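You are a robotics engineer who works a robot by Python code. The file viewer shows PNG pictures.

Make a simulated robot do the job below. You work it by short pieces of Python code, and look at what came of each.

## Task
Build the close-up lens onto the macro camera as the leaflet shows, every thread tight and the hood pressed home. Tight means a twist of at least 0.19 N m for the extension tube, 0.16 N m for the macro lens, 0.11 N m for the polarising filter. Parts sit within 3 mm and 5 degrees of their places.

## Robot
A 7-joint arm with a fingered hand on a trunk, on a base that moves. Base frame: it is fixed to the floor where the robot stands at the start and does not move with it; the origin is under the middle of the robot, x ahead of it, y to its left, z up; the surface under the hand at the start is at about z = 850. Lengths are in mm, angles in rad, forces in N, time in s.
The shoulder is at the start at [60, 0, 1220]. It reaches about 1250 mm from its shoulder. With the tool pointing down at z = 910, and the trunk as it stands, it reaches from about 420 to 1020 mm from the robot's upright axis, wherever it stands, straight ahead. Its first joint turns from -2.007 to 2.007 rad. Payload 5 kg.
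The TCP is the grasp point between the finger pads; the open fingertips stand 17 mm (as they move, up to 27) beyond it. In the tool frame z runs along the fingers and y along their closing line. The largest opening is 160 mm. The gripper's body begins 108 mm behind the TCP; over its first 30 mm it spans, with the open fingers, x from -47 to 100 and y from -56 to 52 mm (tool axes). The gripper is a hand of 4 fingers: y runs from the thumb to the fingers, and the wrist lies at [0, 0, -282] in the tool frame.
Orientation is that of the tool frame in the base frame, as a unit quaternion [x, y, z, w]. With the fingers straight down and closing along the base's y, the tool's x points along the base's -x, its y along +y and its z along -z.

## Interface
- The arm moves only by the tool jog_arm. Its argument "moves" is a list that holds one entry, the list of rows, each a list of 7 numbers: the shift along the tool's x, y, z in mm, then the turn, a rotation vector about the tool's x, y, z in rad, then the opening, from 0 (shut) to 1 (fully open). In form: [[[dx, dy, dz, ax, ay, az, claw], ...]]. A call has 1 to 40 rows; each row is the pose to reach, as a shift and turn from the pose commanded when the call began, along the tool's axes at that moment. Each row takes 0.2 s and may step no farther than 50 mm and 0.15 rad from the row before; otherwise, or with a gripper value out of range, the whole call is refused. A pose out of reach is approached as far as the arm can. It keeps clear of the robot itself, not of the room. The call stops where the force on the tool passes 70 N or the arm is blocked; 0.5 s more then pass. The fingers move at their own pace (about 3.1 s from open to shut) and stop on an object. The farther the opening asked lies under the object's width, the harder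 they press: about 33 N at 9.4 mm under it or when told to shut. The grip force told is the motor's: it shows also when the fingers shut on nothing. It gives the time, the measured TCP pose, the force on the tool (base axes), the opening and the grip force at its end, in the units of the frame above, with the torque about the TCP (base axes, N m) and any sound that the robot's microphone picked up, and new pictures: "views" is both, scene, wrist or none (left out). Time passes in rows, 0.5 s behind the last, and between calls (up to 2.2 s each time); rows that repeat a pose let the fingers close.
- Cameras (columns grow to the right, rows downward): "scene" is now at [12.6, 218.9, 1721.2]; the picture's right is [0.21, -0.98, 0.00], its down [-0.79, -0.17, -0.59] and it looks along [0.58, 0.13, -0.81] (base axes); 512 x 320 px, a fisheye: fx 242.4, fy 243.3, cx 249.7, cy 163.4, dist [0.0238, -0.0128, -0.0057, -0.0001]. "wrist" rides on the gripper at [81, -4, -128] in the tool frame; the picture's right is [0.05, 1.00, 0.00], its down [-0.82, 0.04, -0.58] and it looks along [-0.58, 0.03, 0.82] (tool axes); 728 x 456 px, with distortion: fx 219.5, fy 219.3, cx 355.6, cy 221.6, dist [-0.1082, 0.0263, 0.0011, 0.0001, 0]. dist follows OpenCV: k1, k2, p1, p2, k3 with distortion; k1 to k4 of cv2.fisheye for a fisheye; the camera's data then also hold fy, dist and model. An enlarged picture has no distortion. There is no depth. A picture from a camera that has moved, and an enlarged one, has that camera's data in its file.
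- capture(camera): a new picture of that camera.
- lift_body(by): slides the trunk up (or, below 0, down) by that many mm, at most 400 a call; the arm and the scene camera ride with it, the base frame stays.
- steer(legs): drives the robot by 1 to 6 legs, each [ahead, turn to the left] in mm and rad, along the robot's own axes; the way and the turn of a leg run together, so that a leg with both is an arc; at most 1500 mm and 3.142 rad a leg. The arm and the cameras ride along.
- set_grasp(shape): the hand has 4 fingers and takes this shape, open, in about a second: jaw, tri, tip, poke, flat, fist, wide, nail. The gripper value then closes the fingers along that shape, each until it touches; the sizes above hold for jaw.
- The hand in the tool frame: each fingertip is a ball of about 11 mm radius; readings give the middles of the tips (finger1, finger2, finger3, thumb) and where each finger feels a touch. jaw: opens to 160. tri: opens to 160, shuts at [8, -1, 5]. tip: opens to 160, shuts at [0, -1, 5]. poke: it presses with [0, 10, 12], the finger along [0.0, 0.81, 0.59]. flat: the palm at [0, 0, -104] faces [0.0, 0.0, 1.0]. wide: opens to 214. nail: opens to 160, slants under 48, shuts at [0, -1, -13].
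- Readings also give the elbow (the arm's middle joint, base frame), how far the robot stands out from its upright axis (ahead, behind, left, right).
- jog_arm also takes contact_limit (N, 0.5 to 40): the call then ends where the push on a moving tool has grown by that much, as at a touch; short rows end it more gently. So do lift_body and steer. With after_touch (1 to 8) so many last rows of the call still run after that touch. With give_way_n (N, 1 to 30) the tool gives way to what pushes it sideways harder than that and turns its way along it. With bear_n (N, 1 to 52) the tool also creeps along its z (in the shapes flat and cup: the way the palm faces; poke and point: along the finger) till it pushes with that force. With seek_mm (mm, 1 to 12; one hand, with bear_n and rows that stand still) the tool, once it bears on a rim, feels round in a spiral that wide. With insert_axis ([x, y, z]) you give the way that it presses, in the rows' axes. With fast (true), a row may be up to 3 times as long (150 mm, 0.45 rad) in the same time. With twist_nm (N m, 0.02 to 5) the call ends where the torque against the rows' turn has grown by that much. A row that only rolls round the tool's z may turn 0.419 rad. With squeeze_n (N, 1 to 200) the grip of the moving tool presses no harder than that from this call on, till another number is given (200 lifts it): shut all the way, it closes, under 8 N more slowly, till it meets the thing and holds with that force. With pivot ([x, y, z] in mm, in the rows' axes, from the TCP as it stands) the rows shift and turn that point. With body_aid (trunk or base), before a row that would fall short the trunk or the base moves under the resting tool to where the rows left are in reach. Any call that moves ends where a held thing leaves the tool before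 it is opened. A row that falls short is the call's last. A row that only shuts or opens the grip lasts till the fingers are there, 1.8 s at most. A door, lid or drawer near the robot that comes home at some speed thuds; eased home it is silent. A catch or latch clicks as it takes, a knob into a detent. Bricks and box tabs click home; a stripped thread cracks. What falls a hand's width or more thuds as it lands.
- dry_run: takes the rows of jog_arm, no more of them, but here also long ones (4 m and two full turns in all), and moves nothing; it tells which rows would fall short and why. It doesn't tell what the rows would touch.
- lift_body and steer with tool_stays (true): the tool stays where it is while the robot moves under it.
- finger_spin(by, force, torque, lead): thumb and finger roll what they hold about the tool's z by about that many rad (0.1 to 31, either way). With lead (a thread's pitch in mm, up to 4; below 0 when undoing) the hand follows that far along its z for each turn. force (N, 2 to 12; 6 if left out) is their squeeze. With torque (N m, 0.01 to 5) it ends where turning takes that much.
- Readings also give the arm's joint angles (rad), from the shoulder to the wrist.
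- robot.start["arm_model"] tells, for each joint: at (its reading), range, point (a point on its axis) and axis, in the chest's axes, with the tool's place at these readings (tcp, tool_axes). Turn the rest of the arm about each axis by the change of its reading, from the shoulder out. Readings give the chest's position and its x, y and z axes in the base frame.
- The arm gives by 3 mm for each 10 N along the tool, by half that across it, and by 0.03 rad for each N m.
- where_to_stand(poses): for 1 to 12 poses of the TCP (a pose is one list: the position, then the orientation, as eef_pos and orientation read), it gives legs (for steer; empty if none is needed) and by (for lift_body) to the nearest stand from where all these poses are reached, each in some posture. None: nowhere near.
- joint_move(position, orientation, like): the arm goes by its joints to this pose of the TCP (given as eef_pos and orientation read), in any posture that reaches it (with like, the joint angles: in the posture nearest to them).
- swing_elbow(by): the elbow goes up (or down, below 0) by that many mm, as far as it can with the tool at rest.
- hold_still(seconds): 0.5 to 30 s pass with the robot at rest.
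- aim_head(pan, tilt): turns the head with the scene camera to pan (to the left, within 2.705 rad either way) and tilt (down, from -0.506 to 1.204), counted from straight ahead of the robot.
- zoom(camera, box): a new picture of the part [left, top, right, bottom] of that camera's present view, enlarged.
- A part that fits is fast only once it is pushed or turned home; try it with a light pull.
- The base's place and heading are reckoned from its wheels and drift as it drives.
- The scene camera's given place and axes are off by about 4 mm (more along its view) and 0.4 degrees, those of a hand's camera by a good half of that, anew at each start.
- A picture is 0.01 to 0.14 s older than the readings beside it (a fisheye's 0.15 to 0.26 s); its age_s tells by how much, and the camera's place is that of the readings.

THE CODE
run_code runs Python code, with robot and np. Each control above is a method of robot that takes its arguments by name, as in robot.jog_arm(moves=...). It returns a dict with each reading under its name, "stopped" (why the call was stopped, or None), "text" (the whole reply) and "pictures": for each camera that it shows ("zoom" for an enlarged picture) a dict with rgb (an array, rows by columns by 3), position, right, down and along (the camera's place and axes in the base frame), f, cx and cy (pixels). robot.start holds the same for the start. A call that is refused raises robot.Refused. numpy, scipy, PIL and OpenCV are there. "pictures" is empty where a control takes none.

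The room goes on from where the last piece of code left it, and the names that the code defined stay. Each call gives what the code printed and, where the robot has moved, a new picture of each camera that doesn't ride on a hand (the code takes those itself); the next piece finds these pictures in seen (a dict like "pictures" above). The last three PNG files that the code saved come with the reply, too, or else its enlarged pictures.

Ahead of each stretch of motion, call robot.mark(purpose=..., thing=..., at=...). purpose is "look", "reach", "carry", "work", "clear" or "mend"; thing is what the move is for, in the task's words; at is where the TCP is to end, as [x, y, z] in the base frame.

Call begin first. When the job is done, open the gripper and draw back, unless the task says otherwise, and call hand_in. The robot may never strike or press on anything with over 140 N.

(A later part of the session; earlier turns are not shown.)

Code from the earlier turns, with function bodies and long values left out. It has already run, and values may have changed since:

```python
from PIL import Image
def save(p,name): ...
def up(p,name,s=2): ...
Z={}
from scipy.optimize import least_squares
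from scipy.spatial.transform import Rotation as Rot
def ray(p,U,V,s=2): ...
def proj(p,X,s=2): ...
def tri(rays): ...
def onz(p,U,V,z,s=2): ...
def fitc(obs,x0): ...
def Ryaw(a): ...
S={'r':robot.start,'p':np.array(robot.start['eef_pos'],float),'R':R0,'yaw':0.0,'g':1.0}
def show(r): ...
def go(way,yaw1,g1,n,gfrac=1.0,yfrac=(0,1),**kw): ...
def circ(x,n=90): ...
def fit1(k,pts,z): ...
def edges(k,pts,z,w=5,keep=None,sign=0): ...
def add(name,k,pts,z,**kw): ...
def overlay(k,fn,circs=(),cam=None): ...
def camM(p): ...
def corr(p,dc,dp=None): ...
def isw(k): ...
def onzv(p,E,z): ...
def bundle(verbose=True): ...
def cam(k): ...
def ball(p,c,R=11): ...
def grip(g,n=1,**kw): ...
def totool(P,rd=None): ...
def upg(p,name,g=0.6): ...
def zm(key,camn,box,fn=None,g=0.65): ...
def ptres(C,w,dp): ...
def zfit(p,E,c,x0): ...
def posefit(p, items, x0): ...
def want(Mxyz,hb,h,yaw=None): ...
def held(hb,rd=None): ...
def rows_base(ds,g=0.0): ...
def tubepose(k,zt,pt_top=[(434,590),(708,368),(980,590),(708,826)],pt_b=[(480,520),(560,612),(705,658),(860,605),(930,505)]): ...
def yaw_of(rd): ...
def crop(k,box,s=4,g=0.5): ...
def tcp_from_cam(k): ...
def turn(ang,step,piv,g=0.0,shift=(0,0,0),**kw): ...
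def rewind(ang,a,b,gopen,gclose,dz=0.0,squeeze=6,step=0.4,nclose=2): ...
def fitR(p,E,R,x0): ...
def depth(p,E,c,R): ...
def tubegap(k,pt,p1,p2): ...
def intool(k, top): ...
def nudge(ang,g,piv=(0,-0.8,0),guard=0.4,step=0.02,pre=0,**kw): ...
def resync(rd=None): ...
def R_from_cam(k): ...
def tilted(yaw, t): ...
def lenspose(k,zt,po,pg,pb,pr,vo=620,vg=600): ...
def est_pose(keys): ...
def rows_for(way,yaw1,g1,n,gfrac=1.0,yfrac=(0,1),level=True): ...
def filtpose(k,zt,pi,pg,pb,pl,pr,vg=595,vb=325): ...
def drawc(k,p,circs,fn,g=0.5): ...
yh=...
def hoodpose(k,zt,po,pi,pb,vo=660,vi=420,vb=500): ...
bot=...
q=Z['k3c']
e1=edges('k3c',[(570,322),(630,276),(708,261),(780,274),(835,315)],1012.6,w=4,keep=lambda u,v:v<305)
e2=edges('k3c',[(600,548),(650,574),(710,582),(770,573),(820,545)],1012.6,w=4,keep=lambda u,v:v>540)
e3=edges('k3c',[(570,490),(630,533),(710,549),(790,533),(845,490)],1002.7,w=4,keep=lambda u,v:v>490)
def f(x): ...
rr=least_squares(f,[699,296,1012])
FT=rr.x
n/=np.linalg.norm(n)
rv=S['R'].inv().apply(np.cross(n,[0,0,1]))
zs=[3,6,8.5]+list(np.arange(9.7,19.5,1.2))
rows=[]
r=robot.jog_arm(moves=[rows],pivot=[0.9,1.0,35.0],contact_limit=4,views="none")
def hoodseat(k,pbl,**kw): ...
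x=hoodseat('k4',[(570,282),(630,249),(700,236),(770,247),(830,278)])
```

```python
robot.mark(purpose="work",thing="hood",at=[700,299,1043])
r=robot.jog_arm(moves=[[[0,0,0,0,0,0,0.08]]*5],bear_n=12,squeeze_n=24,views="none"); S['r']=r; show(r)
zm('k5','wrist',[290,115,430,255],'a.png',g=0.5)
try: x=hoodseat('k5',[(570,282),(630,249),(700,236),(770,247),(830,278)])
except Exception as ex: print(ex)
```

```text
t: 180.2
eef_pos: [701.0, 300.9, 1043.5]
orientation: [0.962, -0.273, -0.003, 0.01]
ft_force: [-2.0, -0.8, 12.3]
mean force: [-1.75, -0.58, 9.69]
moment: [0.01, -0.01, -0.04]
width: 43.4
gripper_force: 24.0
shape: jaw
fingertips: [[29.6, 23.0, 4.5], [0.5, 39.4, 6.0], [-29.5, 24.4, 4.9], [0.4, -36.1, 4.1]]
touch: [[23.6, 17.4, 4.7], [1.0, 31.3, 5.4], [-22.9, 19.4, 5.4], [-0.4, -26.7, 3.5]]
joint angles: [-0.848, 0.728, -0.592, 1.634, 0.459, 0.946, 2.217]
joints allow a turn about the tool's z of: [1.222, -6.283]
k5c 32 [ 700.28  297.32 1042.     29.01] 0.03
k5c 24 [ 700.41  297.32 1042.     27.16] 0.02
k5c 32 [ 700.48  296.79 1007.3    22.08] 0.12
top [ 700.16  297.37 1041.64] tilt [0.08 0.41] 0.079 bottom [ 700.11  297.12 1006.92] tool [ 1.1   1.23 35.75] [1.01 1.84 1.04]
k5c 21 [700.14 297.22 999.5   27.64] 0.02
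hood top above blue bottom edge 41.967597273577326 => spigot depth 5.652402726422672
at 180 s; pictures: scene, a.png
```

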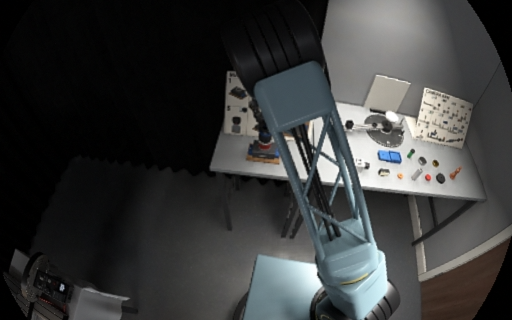

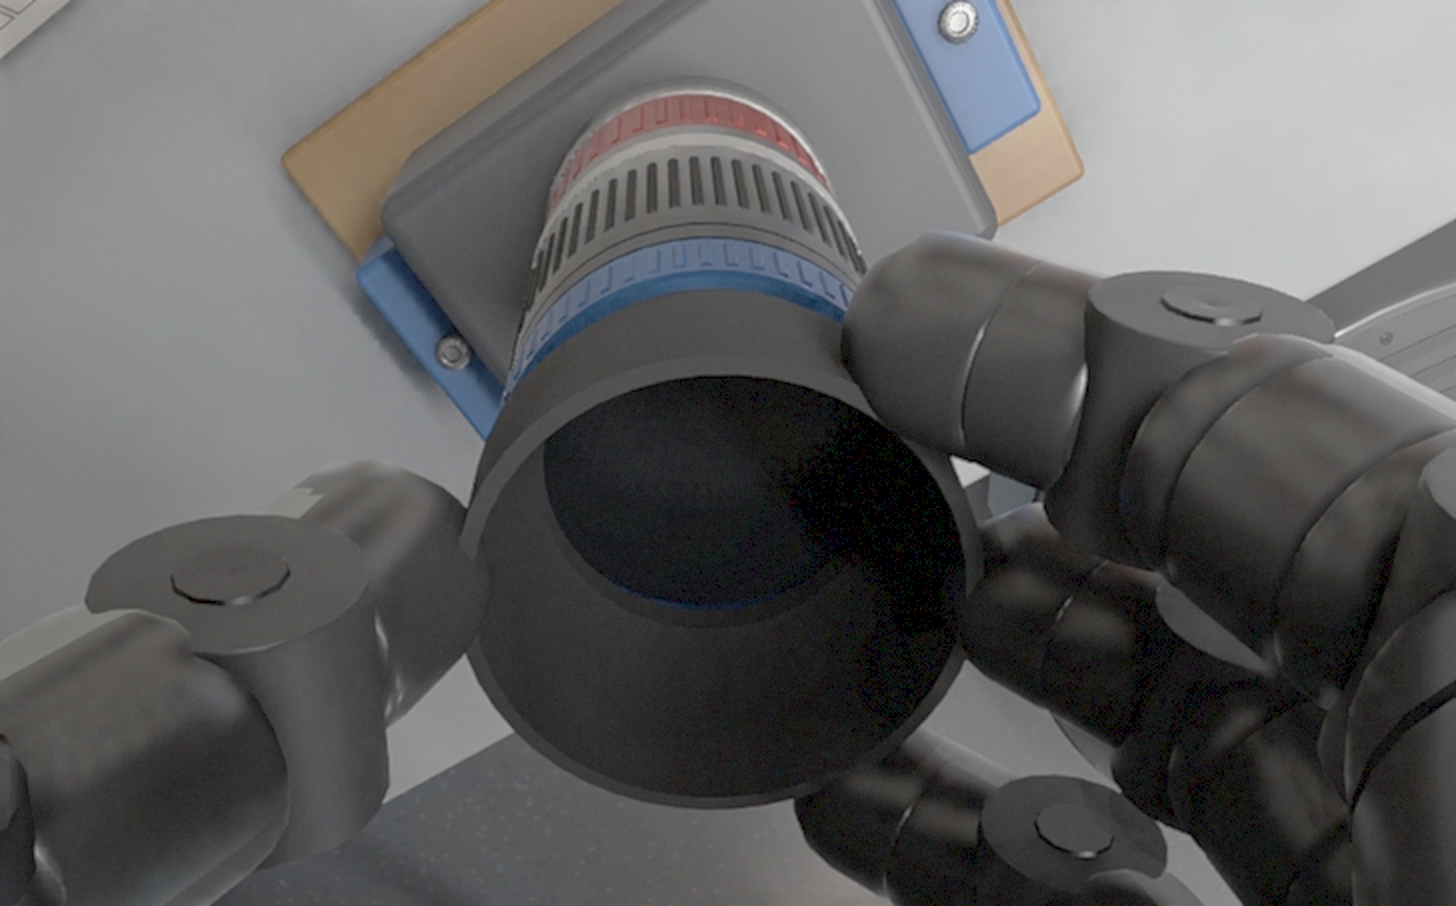

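```python
r=robot.jog_arm(moves=[[[0,0,-z,0,0,0,0.08] for z in (1.8,3.4,4.3,4.8)]],views="none"); S['r']=r; show(r)
zm('k6','wrist',[290,115,430,255])
Image.fromarray(np.vstack([crop(k,(560,210,860,390),s=2.5,g=0.5) for k in ('k4','k5','k6')])).save('a.png')
```

```text
t: 181.1
eef_pos: [700.9, 300.9, 1043.9]
orientation: [0.962, -0.273, -0.004, 0.011]
ft_force: [-1.4, -0.1, 3.0]
moment: [-0.03, 0.01, -0.03]
width: 43.4
gripper_force: 24.0
shape: jaw
fingertips: [[29.6, 22.6, 5.4], [0.5, 39.4, 6.0], [-29.5, 24.4, 4.9], [0.4, -36.1, 4.1]]
touch: [[23.7, 18.3, 4.9], [1.2, 31.1, 5.7], [-22.8, 20.5, 5.0], [-0.9, -27.0, 4.4]]
joint angles: [-0.848, 0.726, -0.592, 1.634, 0.457, 0.948, 2.218]
joints allow a turn about the tool's z of: [1.222, -6.283]
at 181 s; pictures: scene, a.png
```

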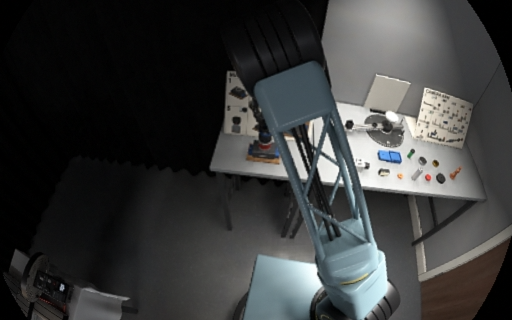

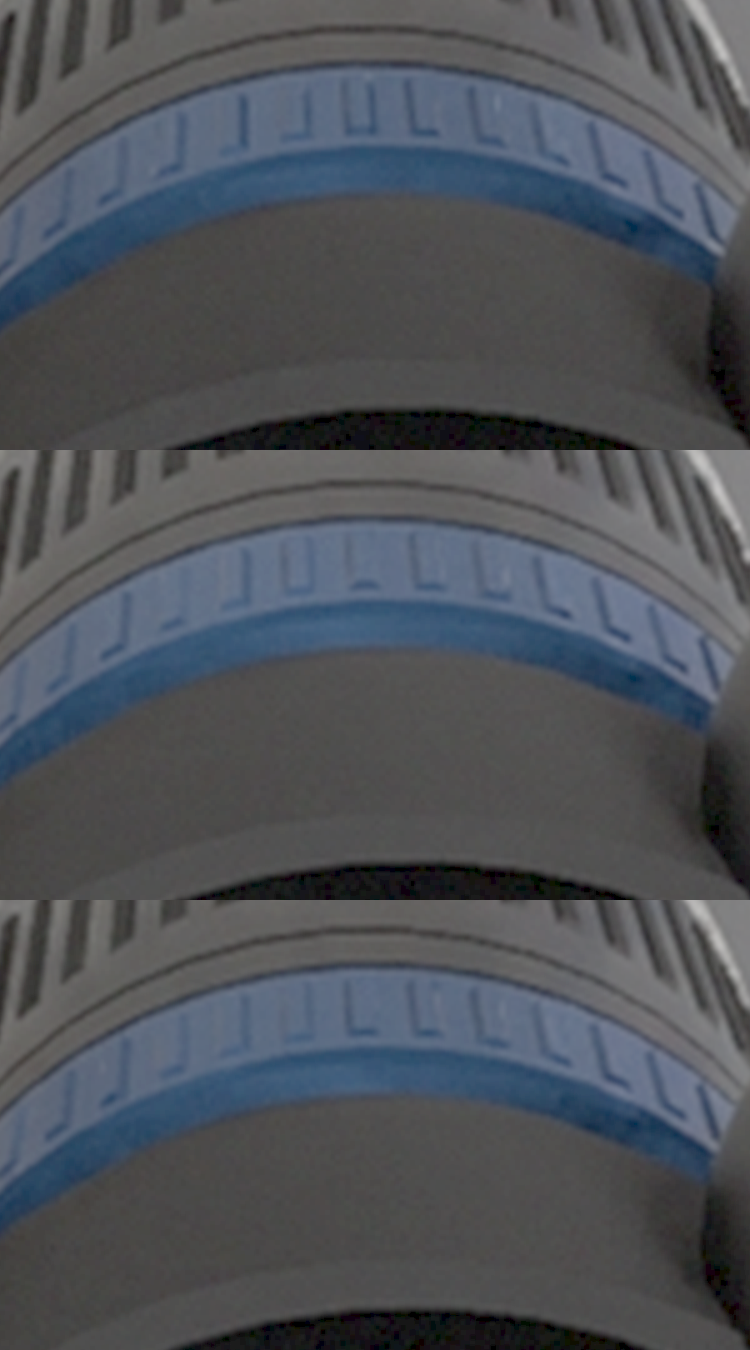

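```python
r=robot.jog_arm(moves=[[[0,0,-z,0,0,0,0.08] for z in (1.2,2.2,2.9,2.9,2.9)]],views="none"); S['r']=r; show(r)
zm('k7','wrist',[290,115,430,255])
Image.fromarray(np.vstack([crop(k,(560,210,860,390),s=2.5,g=0.5) for k in ('k6','k7')])).save('a.png')
```

```text
t: 182.2
eef_pos: [700.1, 299.9, 1044.0]
orientation: [0.962, -0.273, -0.004, 0.011]
ft_force: [-1.2, -0.6, -5.2]
mean force: [-0.98, -0.54, -4.7]
moment: [0.03, -0.02, -0.01]
width: 43.3
gripper_force: 23.7
shape: jaw
fingertips: [[30.5, 23.8, 5.6], [0.5, 39.4, 6.0], [-30.4, 24.1, 6.5], [0.4, -36.1, 4.1]]
touch: [[24.2, 17.9, 6.4], [1.0, 30.5, 5.8], [-23.4, 21.0, 4.9], [-0.9, -26.9, 4.0]]
joint angles: [-0.85, 0.724, -0.592, 1.634, 0.457, 0.948, 2.218]
joints allow a turn about the tool's z of: [1.222, -6.283]
at 182 s; pictures: scene, a.png
```

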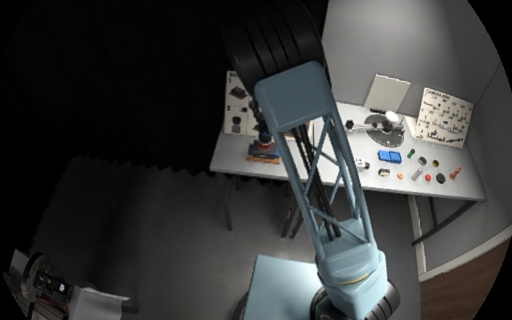

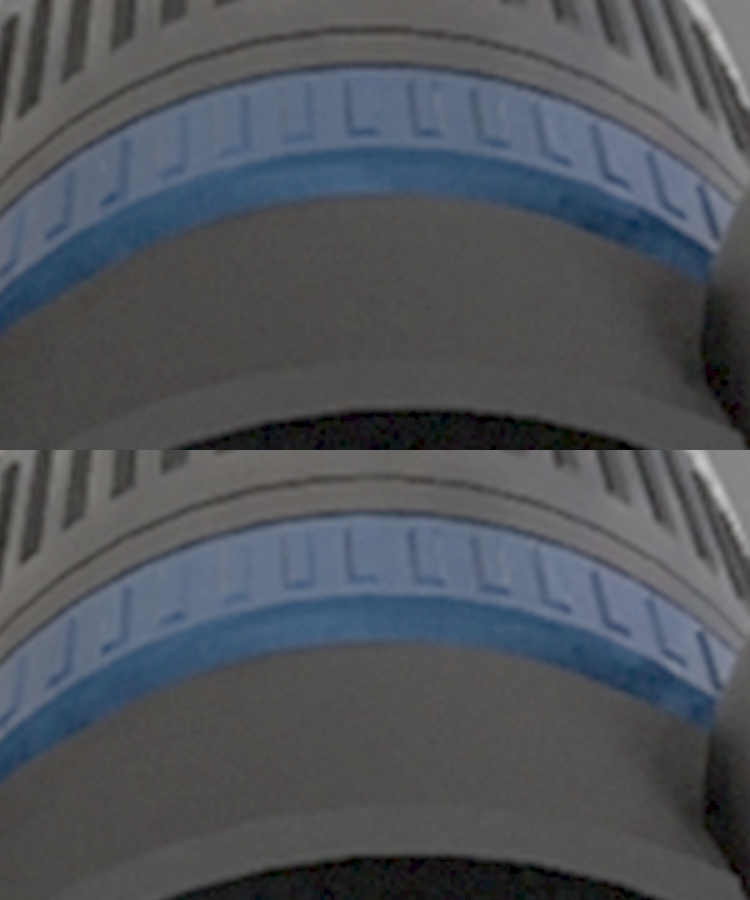

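```python
robot.mark(purpose="clear",thing="hood",at=[690,190,1130])
S['p']=np.array([700.3,299.9,1045.7]); S['yaw']=yh; S['g']=0.45
rows=[[0,0,1.6,0,0,0,0.45]]+rows_for([(700,299,1085),(696,255,1120),(690,190,1130)],yh+0.35,0.75,9,yfrac=(0.25,1))
r=robot.jog_arm(moves=[rows],views="none"); S['r']=r; show(r)
zm('e1','scene',[238,108,292,168],'a.png')
zm('e2','scene',[205,65,325,185],'b.png')
r1=robot.capture(camera='wrist'); up(r1['pictures']['wrist'],'c.png')
```

```text
t: 184.7
eef_pos: [691.3, 190.0, 1129.6]
orientation: [0.995, -0.102, 0.002, -0.004]
ft_force: [0.2, -1.0, 1.1]
moment: [0.0, -0.01, -0.01]
width: 98.9
gripper_force: 0.1
shape: jaw
fingertips: [[29.6, 60.4, 5.5], [-0.2, 66.9, 5.8], [-29.7, 60.6, 5.2], [-0.1, -63.0, 4.4]]
joint angles: [-0.717, 0.517, -0.571, 1.747, 0.335, 0.97, 1.791]
joints allow a turn about the tool's z of: [1.745, -5.934]
at 185 s; pictures: scene, a.png, b.png, c.png
```

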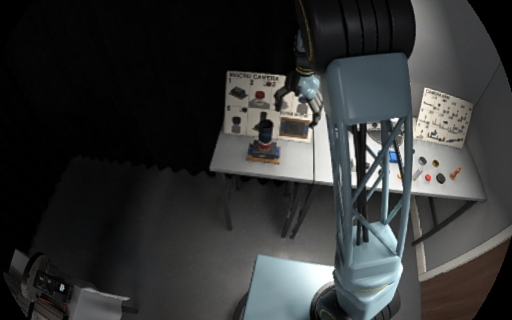

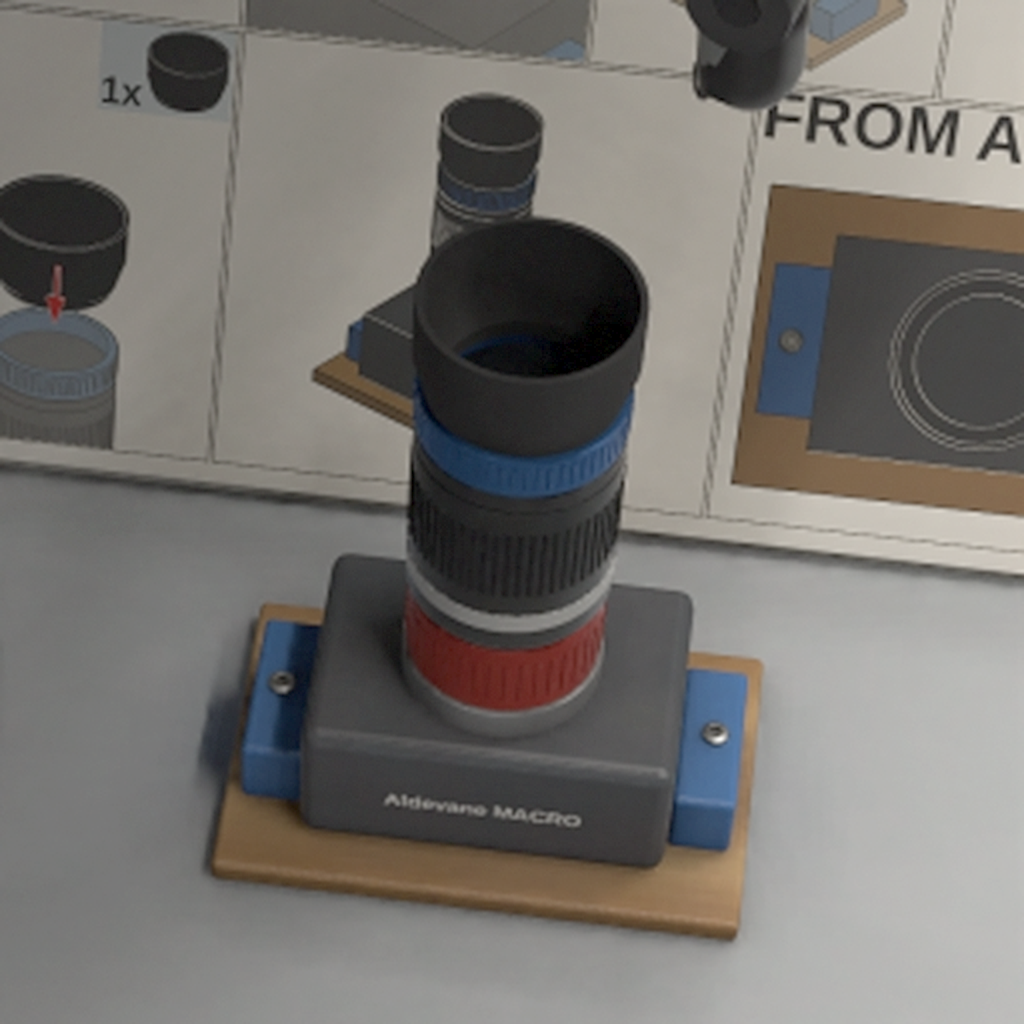

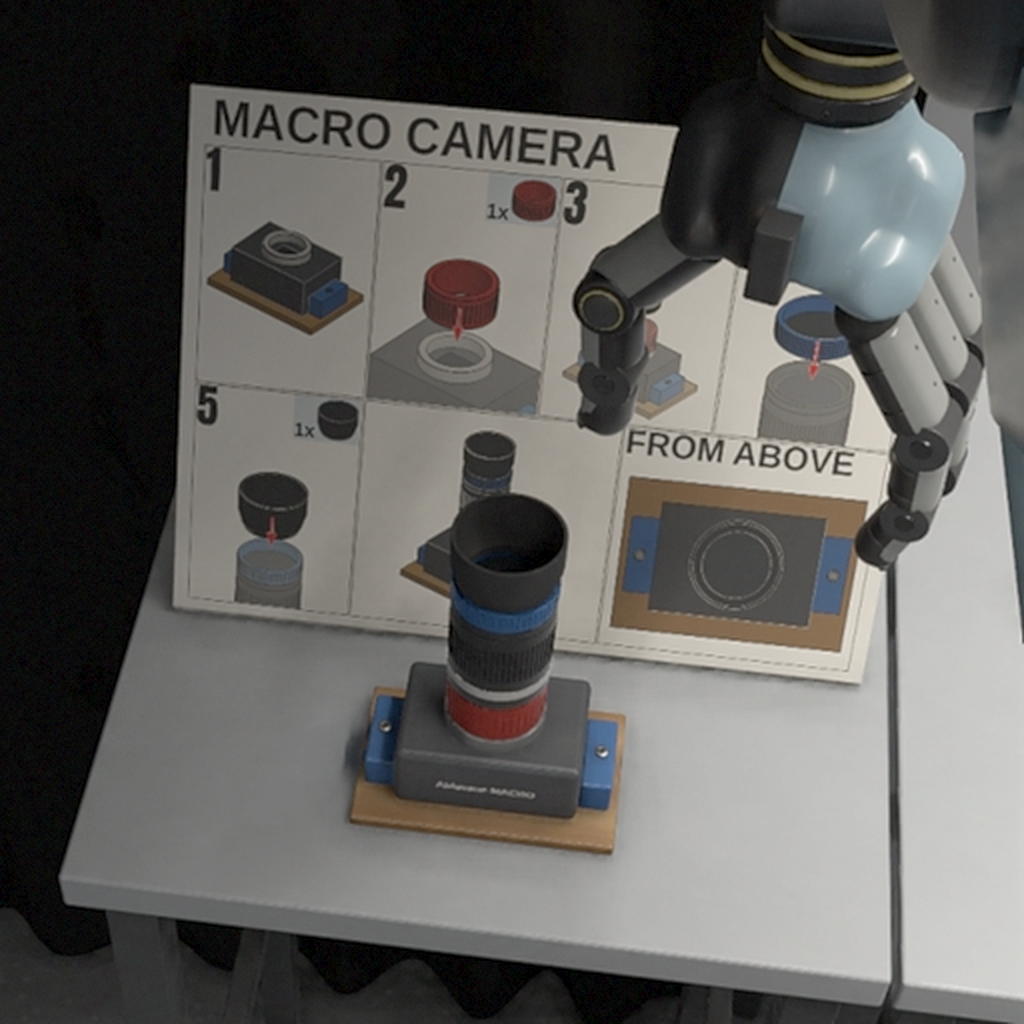

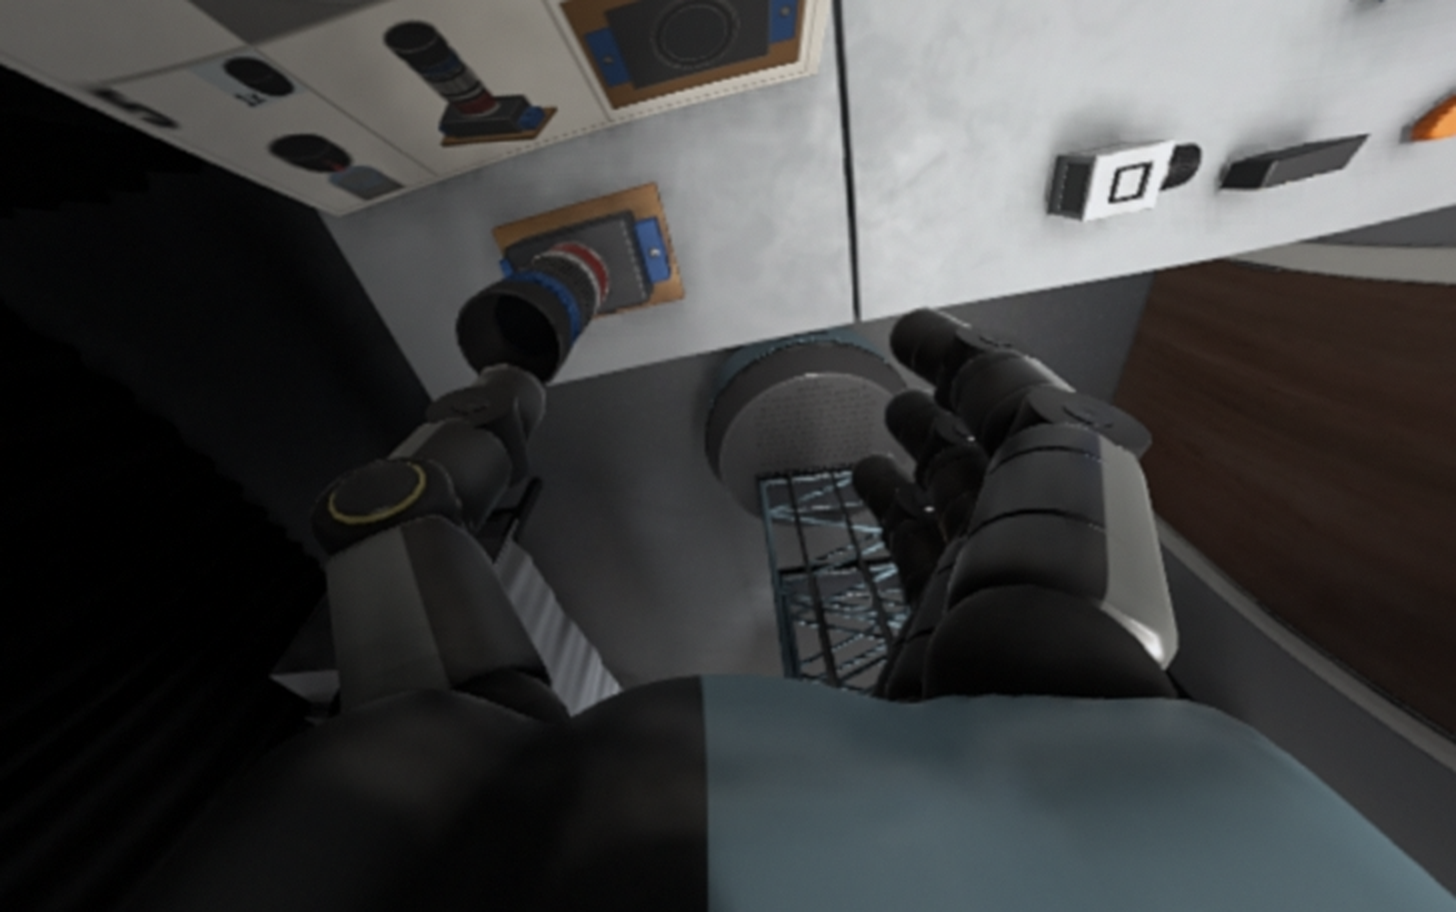

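```python
zm('e3','wrist',[215,80,355,200])
ax=(699.4,296.7)
cs=[([*ax,z,R],col) for z,R,col in ((912.1,27.3,(0,255,0)),(937.1,26.85,(255,255,0)),(1011.8,27.6,(0,255,255)),(1041.8,29.25,(255,0,0)))]
drawc('e3',cam('e3'),cs,'a.png',g=0.6); drawc('e1',cam('e1'),cs,'b.png',g=0.6)
```

```text
at 185 s; pictures: a.png, b.png
```

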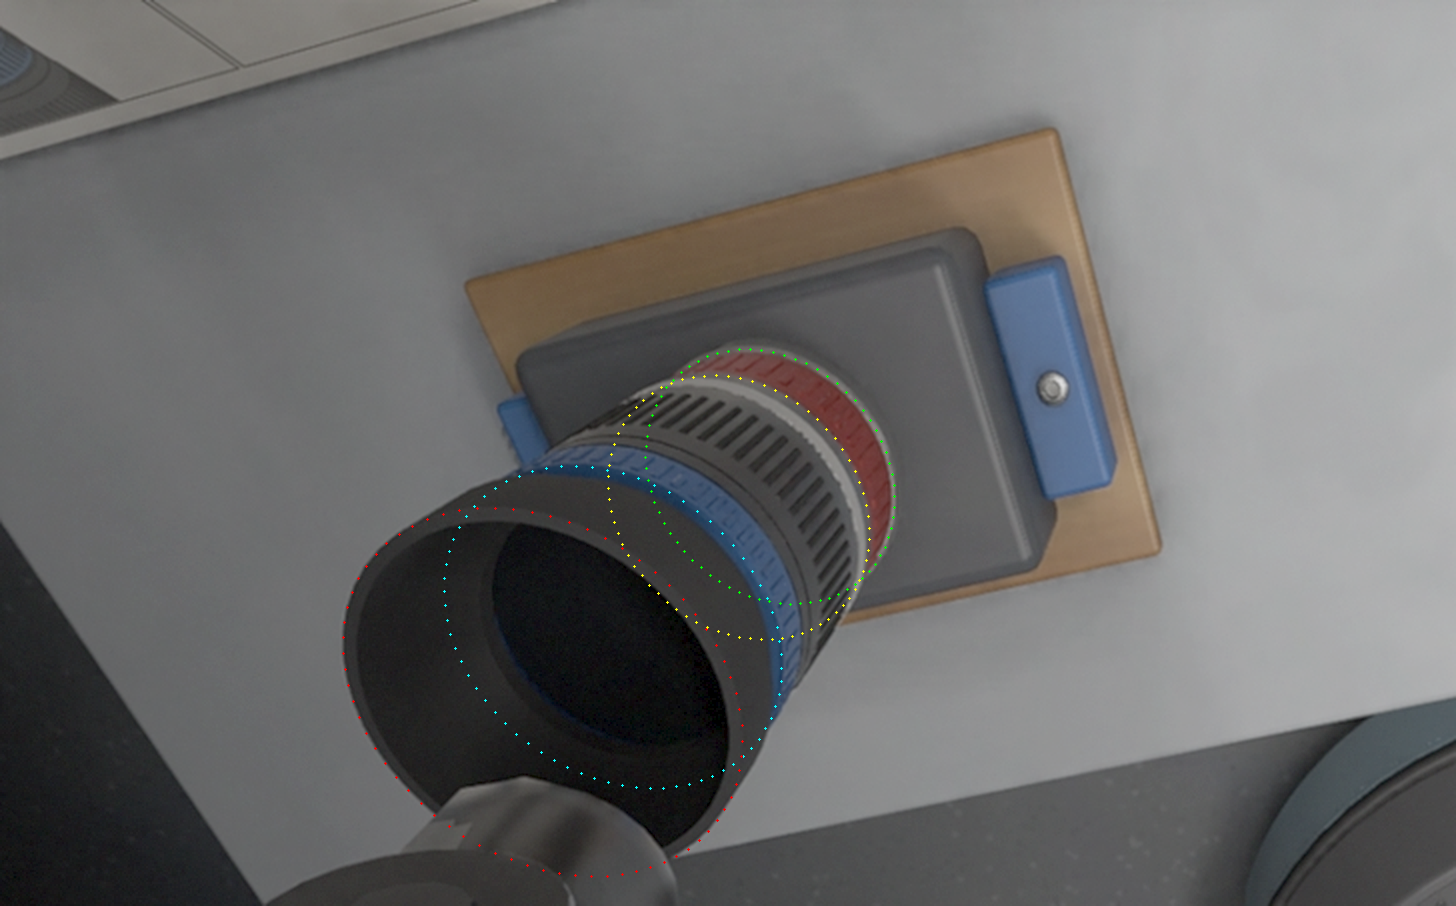

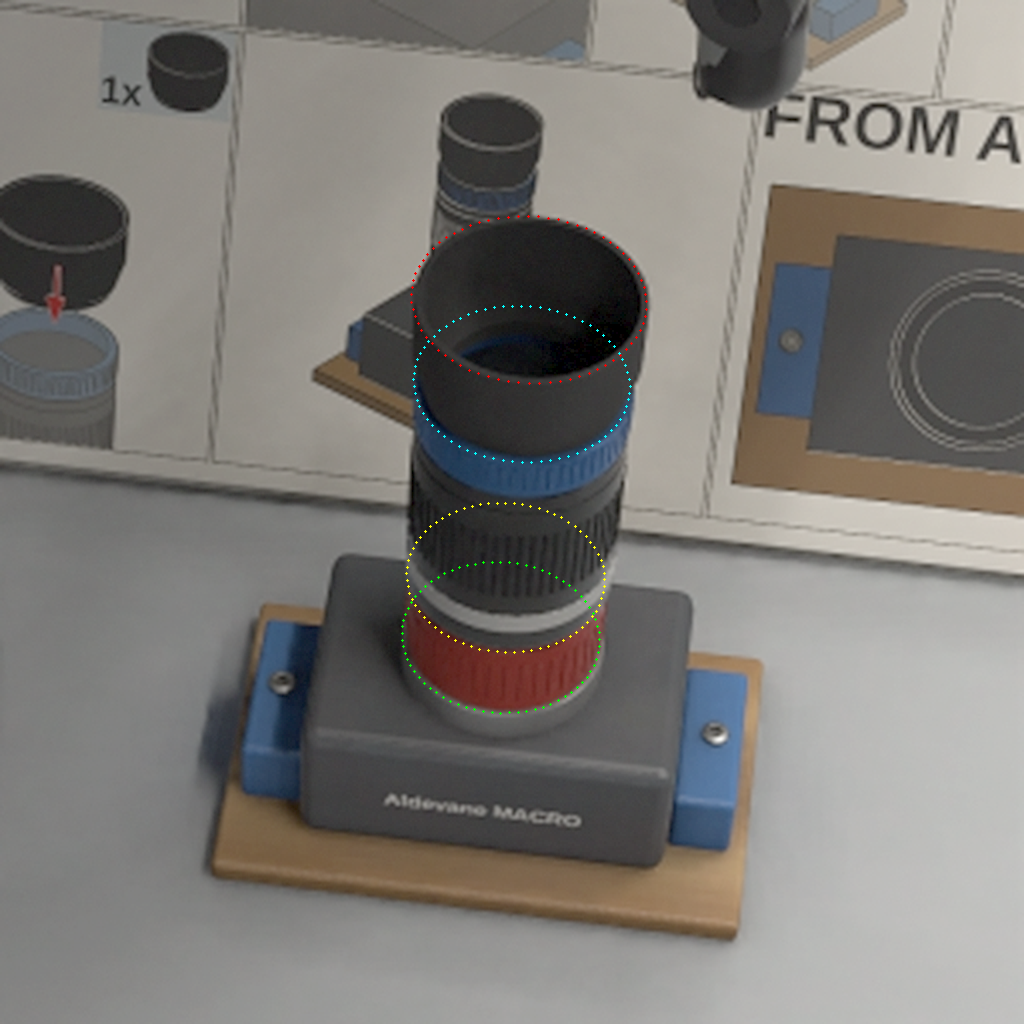

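Request:
hand_in()

```text
Handed in.
```

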